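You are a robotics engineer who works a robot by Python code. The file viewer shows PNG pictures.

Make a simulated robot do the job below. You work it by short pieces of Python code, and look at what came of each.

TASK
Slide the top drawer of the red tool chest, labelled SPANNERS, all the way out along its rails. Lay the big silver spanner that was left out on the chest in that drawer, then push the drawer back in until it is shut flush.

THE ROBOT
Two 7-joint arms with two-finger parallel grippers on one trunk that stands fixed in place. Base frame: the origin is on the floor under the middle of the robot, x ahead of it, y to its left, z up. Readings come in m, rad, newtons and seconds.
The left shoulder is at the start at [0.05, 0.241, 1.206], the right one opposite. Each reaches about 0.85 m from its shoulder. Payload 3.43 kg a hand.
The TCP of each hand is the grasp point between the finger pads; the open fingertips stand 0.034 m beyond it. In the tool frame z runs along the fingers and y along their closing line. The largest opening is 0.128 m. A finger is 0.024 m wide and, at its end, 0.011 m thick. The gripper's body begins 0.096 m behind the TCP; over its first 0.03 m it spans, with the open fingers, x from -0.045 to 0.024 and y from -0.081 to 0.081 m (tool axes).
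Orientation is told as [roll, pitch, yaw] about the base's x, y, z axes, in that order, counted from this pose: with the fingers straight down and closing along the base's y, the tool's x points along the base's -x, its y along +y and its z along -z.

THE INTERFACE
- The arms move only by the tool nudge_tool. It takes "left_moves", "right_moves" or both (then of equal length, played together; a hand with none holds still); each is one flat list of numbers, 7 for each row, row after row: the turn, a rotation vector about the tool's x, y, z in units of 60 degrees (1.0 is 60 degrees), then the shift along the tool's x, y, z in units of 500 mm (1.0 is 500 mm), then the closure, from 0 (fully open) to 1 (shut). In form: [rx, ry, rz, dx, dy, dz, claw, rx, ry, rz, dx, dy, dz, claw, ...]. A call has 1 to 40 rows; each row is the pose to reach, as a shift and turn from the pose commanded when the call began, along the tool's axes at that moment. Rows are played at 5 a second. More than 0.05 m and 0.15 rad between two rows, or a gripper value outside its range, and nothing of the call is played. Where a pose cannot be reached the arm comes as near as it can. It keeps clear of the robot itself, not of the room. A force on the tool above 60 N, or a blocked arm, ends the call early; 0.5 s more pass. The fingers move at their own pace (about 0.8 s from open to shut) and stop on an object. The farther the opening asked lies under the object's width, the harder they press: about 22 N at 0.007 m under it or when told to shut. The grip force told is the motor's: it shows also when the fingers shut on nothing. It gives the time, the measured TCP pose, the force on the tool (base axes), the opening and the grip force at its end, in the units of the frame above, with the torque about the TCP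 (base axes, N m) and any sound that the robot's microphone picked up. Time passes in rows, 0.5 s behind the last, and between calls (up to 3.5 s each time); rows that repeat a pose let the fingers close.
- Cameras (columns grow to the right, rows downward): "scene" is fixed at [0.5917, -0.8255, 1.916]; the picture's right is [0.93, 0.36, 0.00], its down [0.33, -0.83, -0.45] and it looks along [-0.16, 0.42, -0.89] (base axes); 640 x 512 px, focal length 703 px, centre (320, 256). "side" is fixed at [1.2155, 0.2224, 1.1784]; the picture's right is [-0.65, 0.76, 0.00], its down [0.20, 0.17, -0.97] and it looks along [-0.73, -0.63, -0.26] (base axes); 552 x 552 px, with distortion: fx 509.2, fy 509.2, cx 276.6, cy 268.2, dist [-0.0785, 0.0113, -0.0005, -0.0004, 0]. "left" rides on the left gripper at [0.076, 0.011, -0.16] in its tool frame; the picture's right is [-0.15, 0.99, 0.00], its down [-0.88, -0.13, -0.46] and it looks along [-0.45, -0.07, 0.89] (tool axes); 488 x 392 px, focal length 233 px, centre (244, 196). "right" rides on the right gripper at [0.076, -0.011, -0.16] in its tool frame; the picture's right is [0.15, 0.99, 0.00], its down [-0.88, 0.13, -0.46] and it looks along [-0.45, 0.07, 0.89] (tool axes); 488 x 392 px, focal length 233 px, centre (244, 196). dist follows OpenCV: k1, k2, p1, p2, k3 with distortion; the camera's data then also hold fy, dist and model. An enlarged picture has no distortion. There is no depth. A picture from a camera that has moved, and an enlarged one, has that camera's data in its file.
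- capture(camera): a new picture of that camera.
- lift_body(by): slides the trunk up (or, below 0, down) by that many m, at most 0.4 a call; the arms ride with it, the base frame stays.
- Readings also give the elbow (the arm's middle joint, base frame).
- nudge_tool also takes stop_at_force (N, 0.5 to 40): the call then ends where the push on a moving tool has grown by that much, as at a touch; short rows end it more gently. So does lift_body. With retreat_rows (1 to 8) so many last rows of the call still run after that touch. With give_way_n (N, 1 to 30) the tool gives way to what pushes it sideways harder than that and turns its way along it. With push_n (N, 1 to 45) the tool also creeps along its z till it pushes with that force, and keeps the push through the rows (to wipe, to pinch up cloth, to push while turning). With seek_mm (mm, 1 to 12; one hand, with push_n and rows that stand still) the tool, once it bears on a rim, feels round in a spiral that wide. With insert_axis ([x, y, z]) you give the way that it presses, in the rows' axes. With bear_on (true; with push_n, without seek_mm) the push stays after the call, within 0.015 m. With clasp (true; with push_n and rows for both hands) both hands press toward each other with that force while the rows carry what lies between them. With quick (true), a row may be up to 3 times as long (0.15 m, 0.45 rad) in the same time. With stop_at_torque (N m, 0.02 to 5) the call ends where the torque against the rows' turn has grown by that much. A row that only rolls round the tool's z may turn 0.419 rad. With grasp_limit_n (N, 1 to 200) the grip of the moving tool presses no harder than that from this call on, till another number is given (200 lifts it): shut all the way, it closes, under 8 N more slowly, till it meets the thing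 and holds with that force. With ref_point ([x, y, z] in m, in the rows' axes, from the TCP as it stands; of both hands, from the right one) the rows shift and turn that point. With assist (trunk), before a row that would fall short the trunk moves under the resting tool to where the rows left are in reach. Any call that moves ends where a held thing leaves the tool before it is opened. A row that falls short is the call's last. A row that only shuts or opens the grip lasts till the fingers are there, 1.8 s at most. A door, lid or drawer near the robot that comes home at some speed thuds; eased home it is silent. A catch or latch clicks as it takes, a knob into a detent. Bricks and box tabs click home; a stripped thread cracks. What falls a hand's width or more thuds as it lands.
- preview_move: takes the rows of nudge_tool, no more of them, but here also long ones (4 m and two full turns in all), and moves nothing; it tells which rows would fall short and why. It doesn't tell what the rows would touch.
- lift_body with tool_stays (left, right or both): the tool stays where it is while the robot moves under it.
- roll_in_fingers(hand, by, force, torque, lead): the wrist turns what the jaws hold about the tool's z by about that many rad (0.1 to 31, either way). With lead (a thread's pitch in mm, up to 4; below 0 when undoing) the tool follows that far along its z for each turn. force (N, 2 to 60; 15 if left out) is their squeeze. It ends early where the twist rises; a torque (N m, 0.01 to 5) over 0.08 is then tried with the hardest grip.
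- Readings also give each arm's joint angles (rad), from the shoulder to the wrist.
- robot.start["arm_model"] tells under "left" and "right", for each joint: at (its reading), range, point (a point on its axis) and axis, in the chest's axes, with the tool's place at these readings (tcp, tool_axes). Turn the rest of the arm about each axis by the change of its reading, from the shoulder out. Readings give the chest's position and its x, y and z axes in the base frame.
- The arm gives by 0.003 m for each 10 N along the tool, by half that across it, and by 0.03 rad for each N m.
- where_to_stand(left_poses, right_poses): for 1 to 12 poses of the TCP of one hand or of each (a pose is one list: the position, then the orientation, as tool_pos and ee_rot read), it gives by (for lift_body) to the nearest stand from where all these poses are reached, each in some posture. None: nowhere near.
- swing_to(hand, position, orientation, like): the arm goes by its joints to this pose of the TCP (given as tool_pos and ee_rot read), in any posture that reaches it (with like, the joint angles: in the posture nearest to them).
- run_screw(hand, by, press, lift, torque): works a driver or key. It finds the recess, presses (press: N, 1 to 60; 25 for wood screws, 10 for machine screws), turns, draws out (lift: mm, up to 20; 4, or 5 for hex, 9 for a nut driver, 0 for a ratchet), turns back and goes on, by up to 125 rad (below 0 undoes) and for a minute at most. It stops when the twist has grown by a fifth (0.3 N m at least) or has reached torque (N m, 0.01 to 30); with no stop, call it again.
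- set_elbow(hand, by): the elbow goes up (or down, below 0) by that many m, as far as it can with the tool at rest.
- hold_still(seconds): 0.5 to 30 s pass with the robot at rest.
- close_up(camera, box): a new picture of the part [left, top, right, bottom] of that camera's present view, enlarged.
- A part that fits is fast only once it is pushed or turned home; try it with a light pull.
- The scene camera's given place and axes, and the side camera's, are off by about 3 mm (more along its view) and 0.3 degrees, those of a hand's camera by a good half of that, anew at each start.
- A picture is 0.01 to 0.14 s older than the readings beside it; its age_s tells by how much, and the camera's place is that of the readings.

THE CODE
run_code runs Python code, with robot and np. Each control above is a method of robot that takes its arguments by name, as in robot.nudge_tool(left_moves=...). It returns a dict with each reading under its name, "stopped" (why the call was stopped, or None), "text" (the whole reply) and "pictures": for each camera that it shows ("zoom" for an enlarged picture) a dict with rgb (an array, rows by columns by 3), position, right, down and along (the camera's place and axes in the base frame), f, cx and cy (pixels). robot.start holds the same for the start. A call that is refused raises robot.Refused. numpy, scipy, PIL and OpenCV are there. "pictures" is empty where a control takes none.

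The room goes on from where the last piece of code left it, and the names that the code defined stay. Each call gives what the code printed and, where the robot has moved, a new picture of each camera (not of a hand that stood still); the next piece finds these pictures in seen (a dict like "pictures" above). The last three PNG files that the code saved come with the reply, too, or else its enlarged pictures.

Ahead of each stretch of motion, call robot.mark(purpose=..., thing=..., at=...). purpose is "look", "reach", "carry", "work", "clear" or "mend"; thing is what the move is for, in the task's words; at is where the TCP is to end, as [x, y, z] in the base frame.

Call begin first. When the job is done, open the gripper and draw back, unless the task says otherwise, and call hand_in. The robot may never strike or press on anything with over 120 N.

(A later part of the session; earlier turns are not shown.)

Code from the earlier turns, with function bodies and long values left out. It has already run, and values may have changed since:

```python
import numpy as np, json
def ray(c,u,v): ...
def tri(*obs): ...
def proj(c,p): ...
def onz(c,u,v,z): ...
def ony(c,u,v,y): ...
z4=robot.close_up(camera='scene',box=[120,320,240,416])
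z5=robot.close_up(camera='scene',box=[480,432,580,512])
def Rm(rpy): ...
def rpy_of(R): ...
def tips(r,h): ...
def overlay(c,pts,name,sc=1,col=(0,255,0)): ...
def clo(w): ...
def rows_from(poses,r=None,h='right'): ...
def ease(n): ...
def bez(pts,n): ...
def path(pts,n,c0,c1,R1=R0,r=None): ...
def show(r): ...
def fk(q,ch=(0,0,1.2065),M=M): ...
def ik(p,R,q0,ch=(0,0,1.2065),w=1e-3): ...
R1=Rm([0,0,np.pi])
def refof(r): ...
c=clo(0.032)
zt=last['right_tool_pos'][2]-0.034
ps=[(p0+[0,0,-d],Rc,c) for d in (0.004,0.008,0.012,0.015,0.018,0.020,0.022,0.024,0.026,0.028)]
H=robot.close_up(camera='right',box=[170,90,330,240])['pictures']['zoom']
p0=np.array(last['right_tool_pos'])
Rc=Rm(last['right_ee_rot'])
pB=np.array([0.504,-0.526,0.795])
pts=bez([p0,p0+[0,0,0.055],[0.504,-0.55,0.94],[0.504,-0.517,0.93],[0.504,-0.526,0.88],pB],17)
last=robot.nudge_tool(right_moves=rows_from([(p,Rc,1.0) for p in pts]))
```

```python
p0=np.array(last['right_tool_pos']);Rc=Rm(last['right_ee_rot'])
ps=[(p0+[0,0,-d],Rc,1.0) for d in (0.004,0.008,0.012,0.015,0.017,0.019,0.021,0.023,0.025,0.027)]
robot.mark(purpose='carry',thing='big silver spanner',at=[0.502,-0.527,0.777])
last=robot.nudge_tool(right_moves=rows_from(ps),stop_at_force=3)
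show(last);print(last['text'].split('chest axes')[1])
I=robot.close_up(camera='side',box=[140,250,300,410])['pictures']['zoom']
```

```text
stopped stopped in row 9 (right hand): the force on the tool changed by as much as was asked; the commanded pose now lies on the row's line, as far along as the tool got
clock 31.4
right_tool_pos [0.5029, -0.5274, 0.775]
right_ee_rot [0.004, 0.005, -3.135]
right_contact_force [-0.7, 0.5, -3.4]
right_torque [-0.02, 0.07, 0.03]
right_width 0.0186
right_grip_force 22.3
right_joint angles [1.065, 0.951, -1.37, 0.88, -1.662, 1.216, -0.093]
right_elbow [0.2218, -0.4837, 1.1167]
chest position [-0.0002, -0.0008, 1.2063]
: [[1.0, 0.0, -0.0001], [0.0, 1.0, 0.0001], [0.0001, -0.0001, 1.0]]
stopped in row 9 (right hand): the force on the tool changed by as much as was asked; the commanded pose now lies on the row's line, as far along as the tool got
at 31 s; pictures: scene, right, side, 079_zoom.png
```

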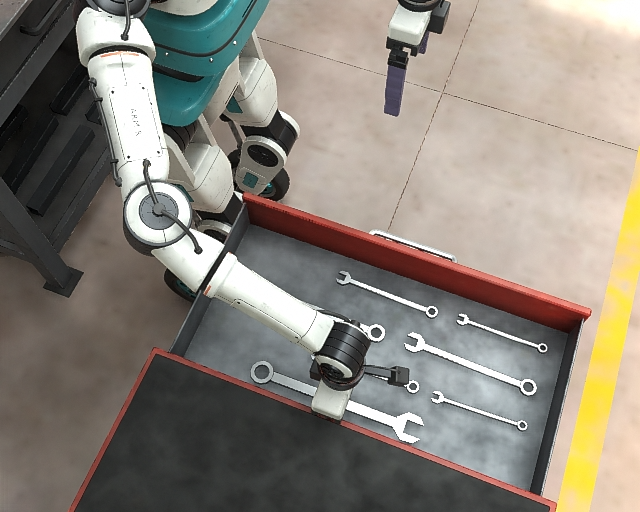

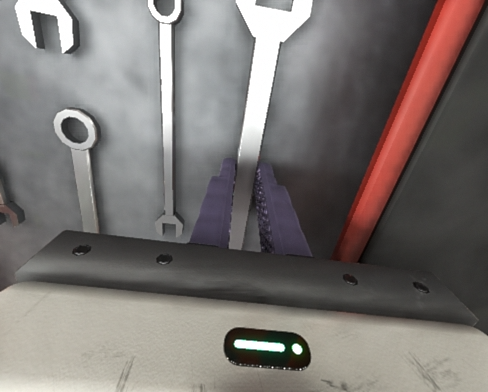

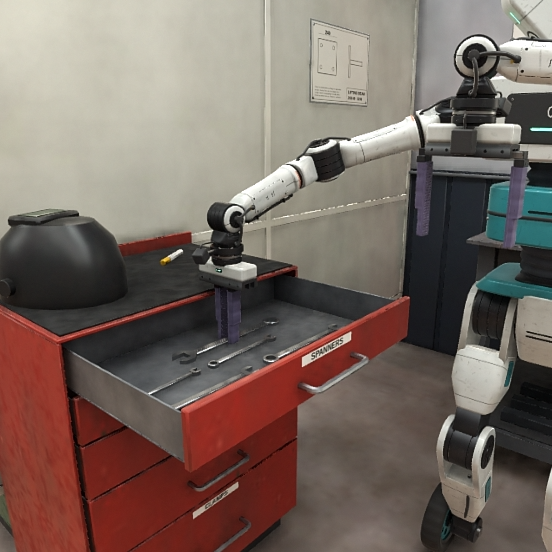

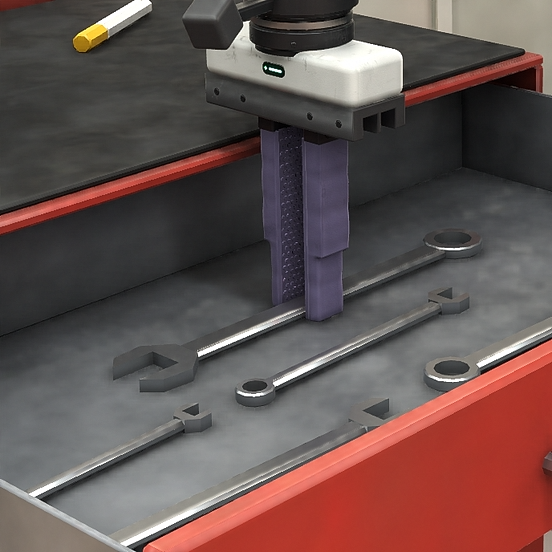

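```python
c=clo(0.031)
robot.mark(purpose='clear',thing='big silver spanner',at=list(last['right_tool_pos']))
last=robot.nudge_tool(right_moves=[0,0,0,0,0,0,c])
print(last['right_width'],last['right_contact_force'],last['text'].split('chest axes')[1])
p0=np.array(last['right_tool_pos'])
pC=np.array([0.526,-0.2095,0.783])
pts=bez([p0,p0+[0,0,0.11],p0+[0,0.03,0.14],pC+[0,-0.03,0.17],pC+[0,0.006,0.19],pC+[0,0,0.12],pC],25)
print(np.round(pts,3))
robot.mark(purpose='reach',thing='handle of the top drawer (SPANNERS)',at=pC.tolist())
last=robot.nudge_tool(right_moves=rows_from([(p,R1,c) for p in pts]))
show(last);print(last['text'].split('chest axes')[1])
I=robot.close_up(camera='side',box=[150,220,410,480])['pictures']['zoom']
H=robot.close_up(camera='right',box=[170,90,330,240])['pictures']['zoom']
```

```text
0.031 [-0.7, 0.4, 0.5] : [[1.0, 0.0, 0.0], [0.0, 1.0, 0.0], [0.0, 0.0, 1.0]]
[[ 0.503 -0.527  0.777]
 [ 0.503 -0.527  0.783]
 [ 0.503 -0.527  0.793]
 [ 0.503 -0.525  0.807]
 [ 0.503 -0.522  0.824]
 [ 0.504 -0.514  0.844]
 [ 0.505 -0.499  0.863]
 [ 0.506 -0.479  0.88 ]
 [ 0.508 -0.454  0.894]
 [ 0.51  -0.426  0.906]
 [ 0.512 -0.395  0.916]
 [ 0.515 -0.364  0.924]
 [ 0.517 -0.332  0.931]
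 [ 0.52  -0.299  0.934]
 [ 0.522 -0.268  0.933]
 [ 0.524 -0.239  0.924]
 [ 0.525 -0.219  0.903]
 [ 0.526 -0.212  0.878]
 [ 0.526 -0.21   0.854]
 [ 0.526 -0.209  0.833]
 [ 0.526 -0.209  0.815]
 [ 0.526 -0.209  0.801]
 [ 0.526 -0.209  0.791]
 [ 0.526 -0.209  0.785]
 [ 0.526 -0.21   0.783]]
stopped None
clock 37.6
right_tool_pos [0.5278, -0.2095, 0.7828]
right_ee_rot [0.001, -0.004, 3.142]
right_contact_force [0.2, 0.1, 0.7]
right_torque [0.0, -0.01, 0.03]
right_width 0.031
right_grip_force 0.1
right_joint angles [1.126, 0.555, -1.452, 1.267, -1.895, 1.349, 0.726]
right_elbow [0.2965, -0.3866, 1.0924]
chest position [-0.0001, 0.0005, 1.2073]
: [[1.0, 0.0, 0.0], [0.0, 1.0, 0.0], [0.0, 0.0, 1.0]]
at 38 s; pictures: scene, right, side, 083_zoom.png, 084_zoom.png
```

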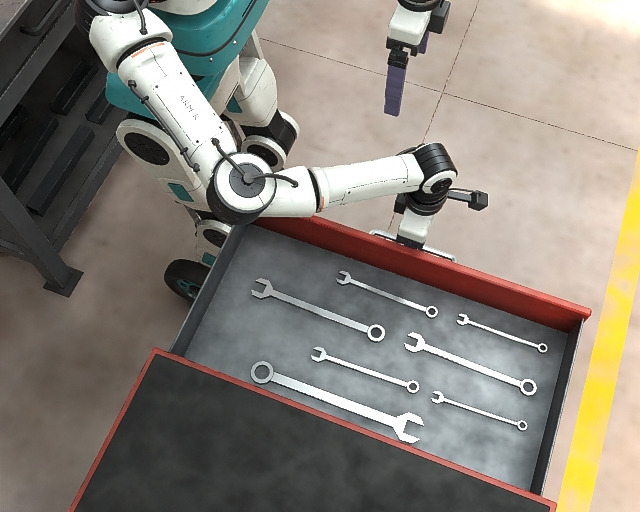

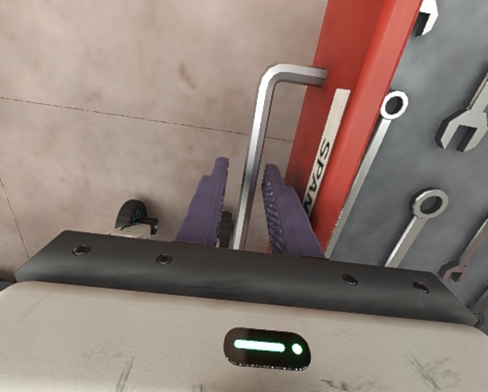

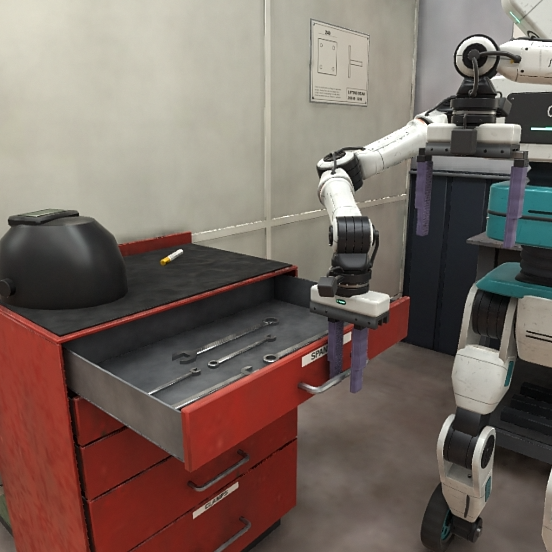

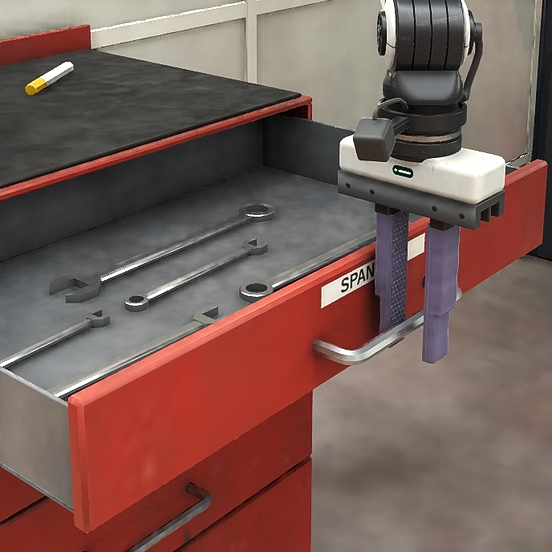

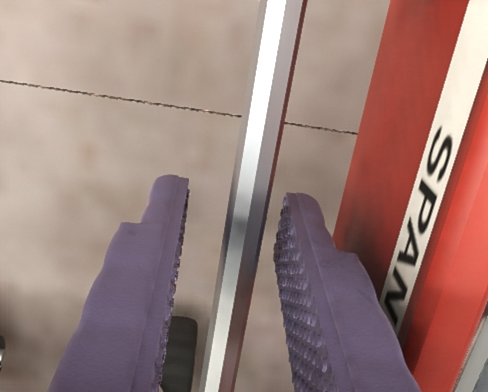

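```python
p0=np.array(last['right_tool_pos']);Rc=Rm(last['right_ee_rot'])
robot.mark(purpose='work',thing='top drawer (SPANNERS): push it shut',at=[0.527,-0.523,0.783])
pa=p0+[0,-0.002,0];pb=np.array([p0[0]-0.001,-0.507,p0[2]])
ps=[(pa,Rc,c),(pa,Rc,1.0)]+[(pa+(pb-pa)*e,Rc,1.0) for e in ease(22)]
last=robot.nudge_tool(right_moves=rows_from(ps))
show(last);print(last['text'].split('chest axes')[1])
if not last['stopped'] and abs(last['right_contact_force'][1])<12:
    p0=np.array(last['right_tool_pos']);ref=refof(last)
    n=int(np.ceil((p0[1]+0.535)/0.003))
    last=robot.nudge_tool(right_moves=rows_from([(p0+[0,-0.003*(i+1),0],R1,1.0) for i in range(n)],ref),stop_at_force=14)
    show(last);print(last['text'].split('chest axes')[1])
C2=robot.close_up(camera='side',box=[0,180,320,500])['pictures']['zoom']
y4=robot.close_up(camera='scene',box=[120,320,240,416])['pictures']['zoom']
y5=robot.close_up(camera='scene',box=[480,432,580,512])['pictures']['zoom']
```

```text
stopped None
clock 42.9
right_tool_pos [0.5267, -0.5022, 0.7824]
right_ee_rot [-0.009, -0.001, -3.14]
right_contact_force [4.7, 3.4, -0.3]
right_torque [0.13, 0.03, -0.11]
right_width 0.0117
right_grip_force 22.1
right_joint angles [1.096, 0.862, -1.34, 0.803, -1.689, 1.264, -0.079]
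right_elbow [0.244, -0.4623, 1.1105]
chest position [0.0002, 0.0007, 1.2072]
: [[1.0, 0.0, -0.0004], [0.0, 1.0, -0.0002], [0.0004, 0.0002, 1.0]]
stopped stopped in row 11 (right hand): the force on the tool changed by as much as was asked; the commanded pose now lies on the row's line, as far along as the tool got
clock 45.6
right_tool_pos [0.528, -0.5236, 0.7821]
right_ee_rot [-0.011, -0.003, -3.14]
right_contact_force [2.7, 0.5, 0.9]
right_torque [0.09, -0.01, -0.01]
right_width 0.0117
right_grip_force 21.9
right_joint angles [1.103, 0.838, -1.328, 0.693, -1.674, 1.267, -0.171]
right_elbow [0.249, -0.4604, 1.1103]
chest position [0.0002, 0.0007, 1.2072]
: [[1.0, 0.0, -0.0003], [0.0, 1.0, -0.0002], [0.0003, 0.0002, 1.0]]
heard: click
stopped in row 11 (right hand): the force on the tool changed by as much as was asked; the commanded pose now lies on the row's line, as far along as the tool got
at 46 s; pictures: scene, right, side, 088_zoom.png, 089_zoom.png, 090_zoom.png
```

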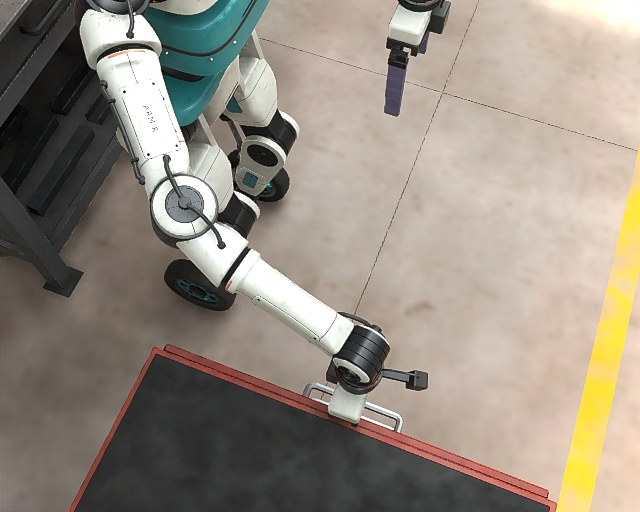

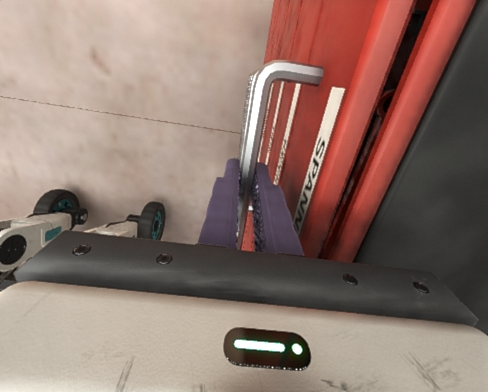

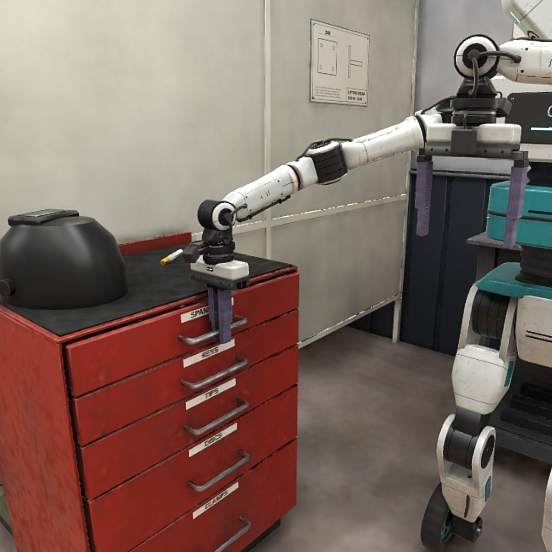

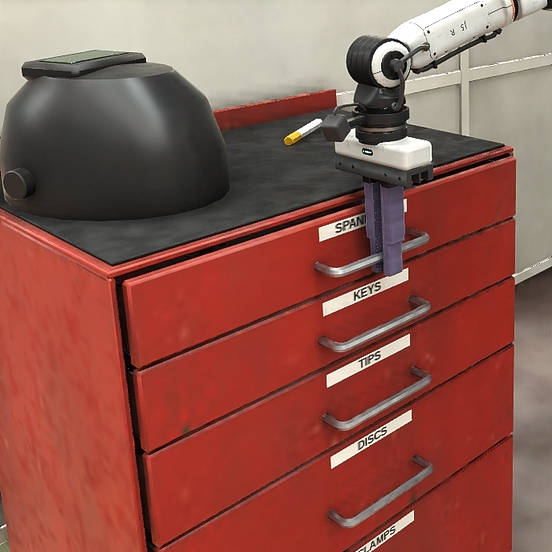

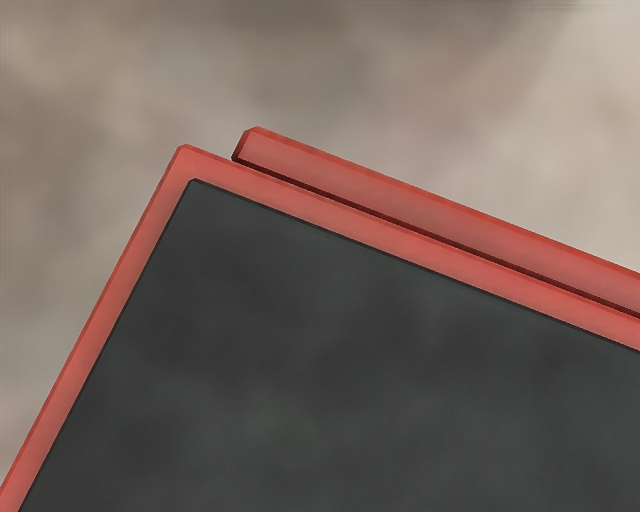

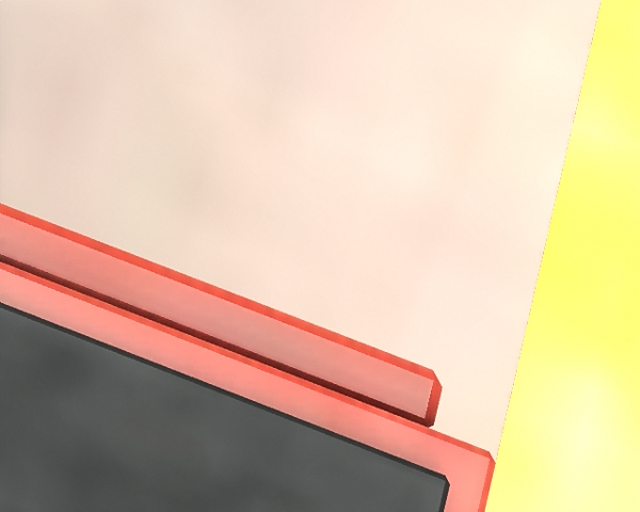

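```python
p0=np.array(last['right_tool_pos']);c=clo(0.027)
pE=np.array([0.48,-0.43,0.99])
robot.mark(purpose='clear',thing='handle of the top drawer (SPANNERS)',at=pE.tolist())
pts=bez([p0,p0+[0,0.002,0.10],p0+[0,0.002,0.16],pE],14)
ps=[(p0,R1,c)]+[(p,R1,c if p[2]<0.905 else 0.0) for p in pts]
last=robot.nudge_tool(right_moves=rows_from(ps,refof(last)))
show(last);print(last['text'].split('chest axes')[1])
C2=robot.close_up(camera='side',box=[0,180,320,500])['pictures']['zoom']
y4=robot.close_up(camera='scene',box=[120,320,240,416])['pictures']['zoom']
y5=robot.close_up(camera='scene',box=[480,432,580,512])['pictures']['zoom']
def edge(im,col):
    a=im[:,col].astype(int);return int(np.argmax((a[:,0]-a[:,1])>60))
for a,b,cols in((z4['pictures']['zoom'],y4,(300,450,600)),(z5['pictures']['zoom'],y5,(50,200,400))):
    print([(edge(a['rgb'],k),edge(b['rgb'],k)) for k in cols])
```

```text
stopped None
clock 49.5
right_tool_pos [0.478, -0.4304, 0.9903]
right_ee_rot [0.001, -0.001, 3.14]
right_contact_force [0.2, -0.9, -0.2]
right_torque [0.03, 0.0, 0.01]
right_width 0.1281
right_grip_force 0.0
right_joint angles [1.374, 1.148, -1.244, 1.529, -1.658, 1.712, 0.363]
right_elbow [0.1925, -0.5151, 1.188]
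chest position [-0.0001, 0.0005, 1.2073]
: [[1.0, 0.0, 0.0], [0.0, 1.0, 0.0], [0.0, 0.0, 1.0]]
[(143, 142), (200, 200), (258, 258)]
[(222, 222), (280, 280), (357, 357)]
at 49 s; pictures: scene, right, side, 093_zoom.png, 094_zoom.png, 095_zoom.png
```

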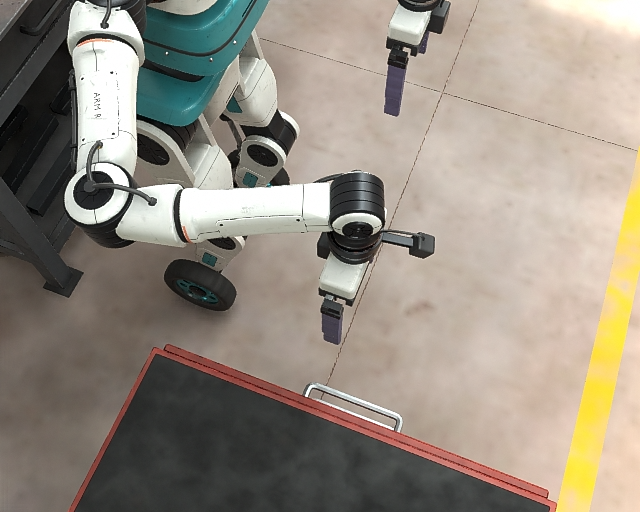

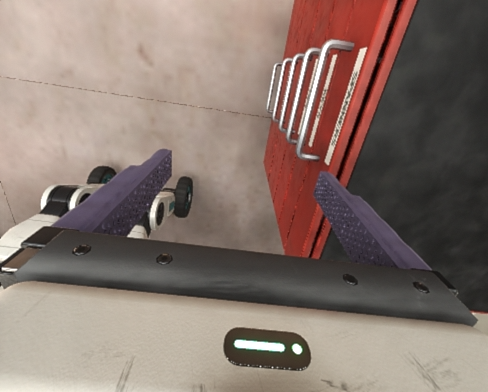

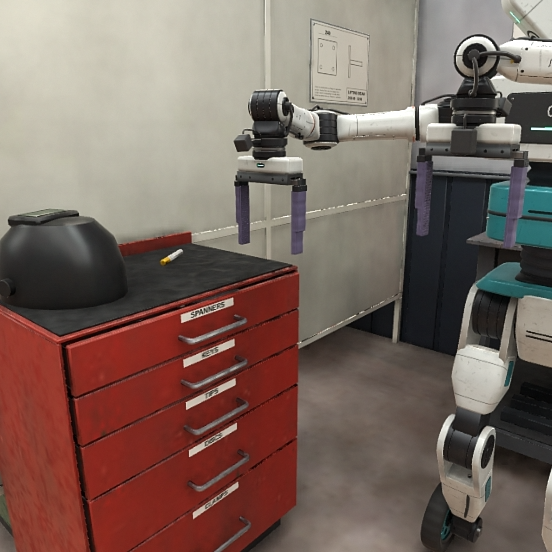

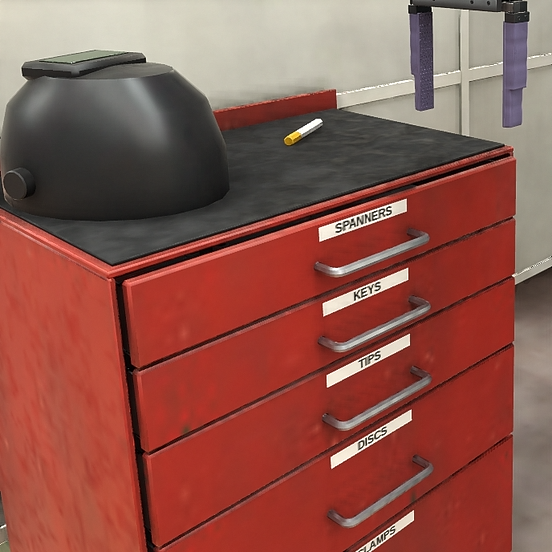

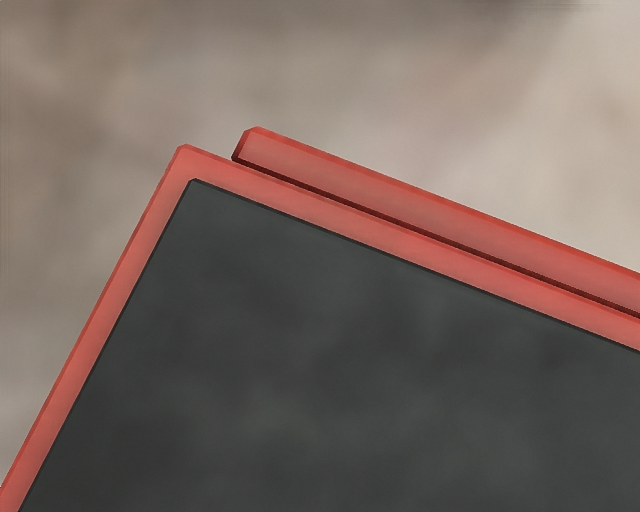

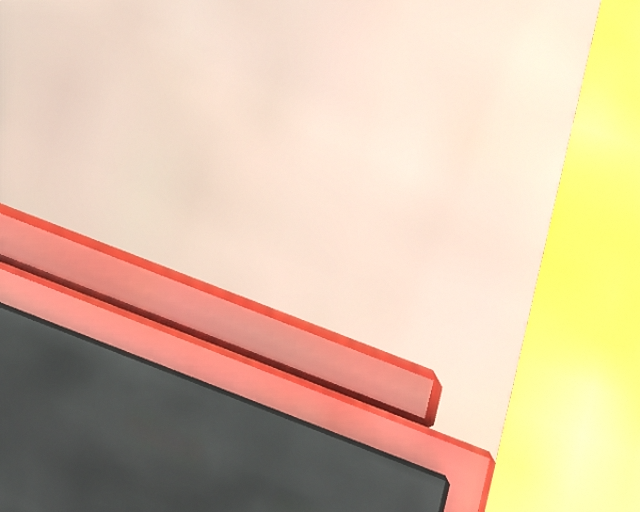

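Request:
hand_in()

```text
Handed in.
```

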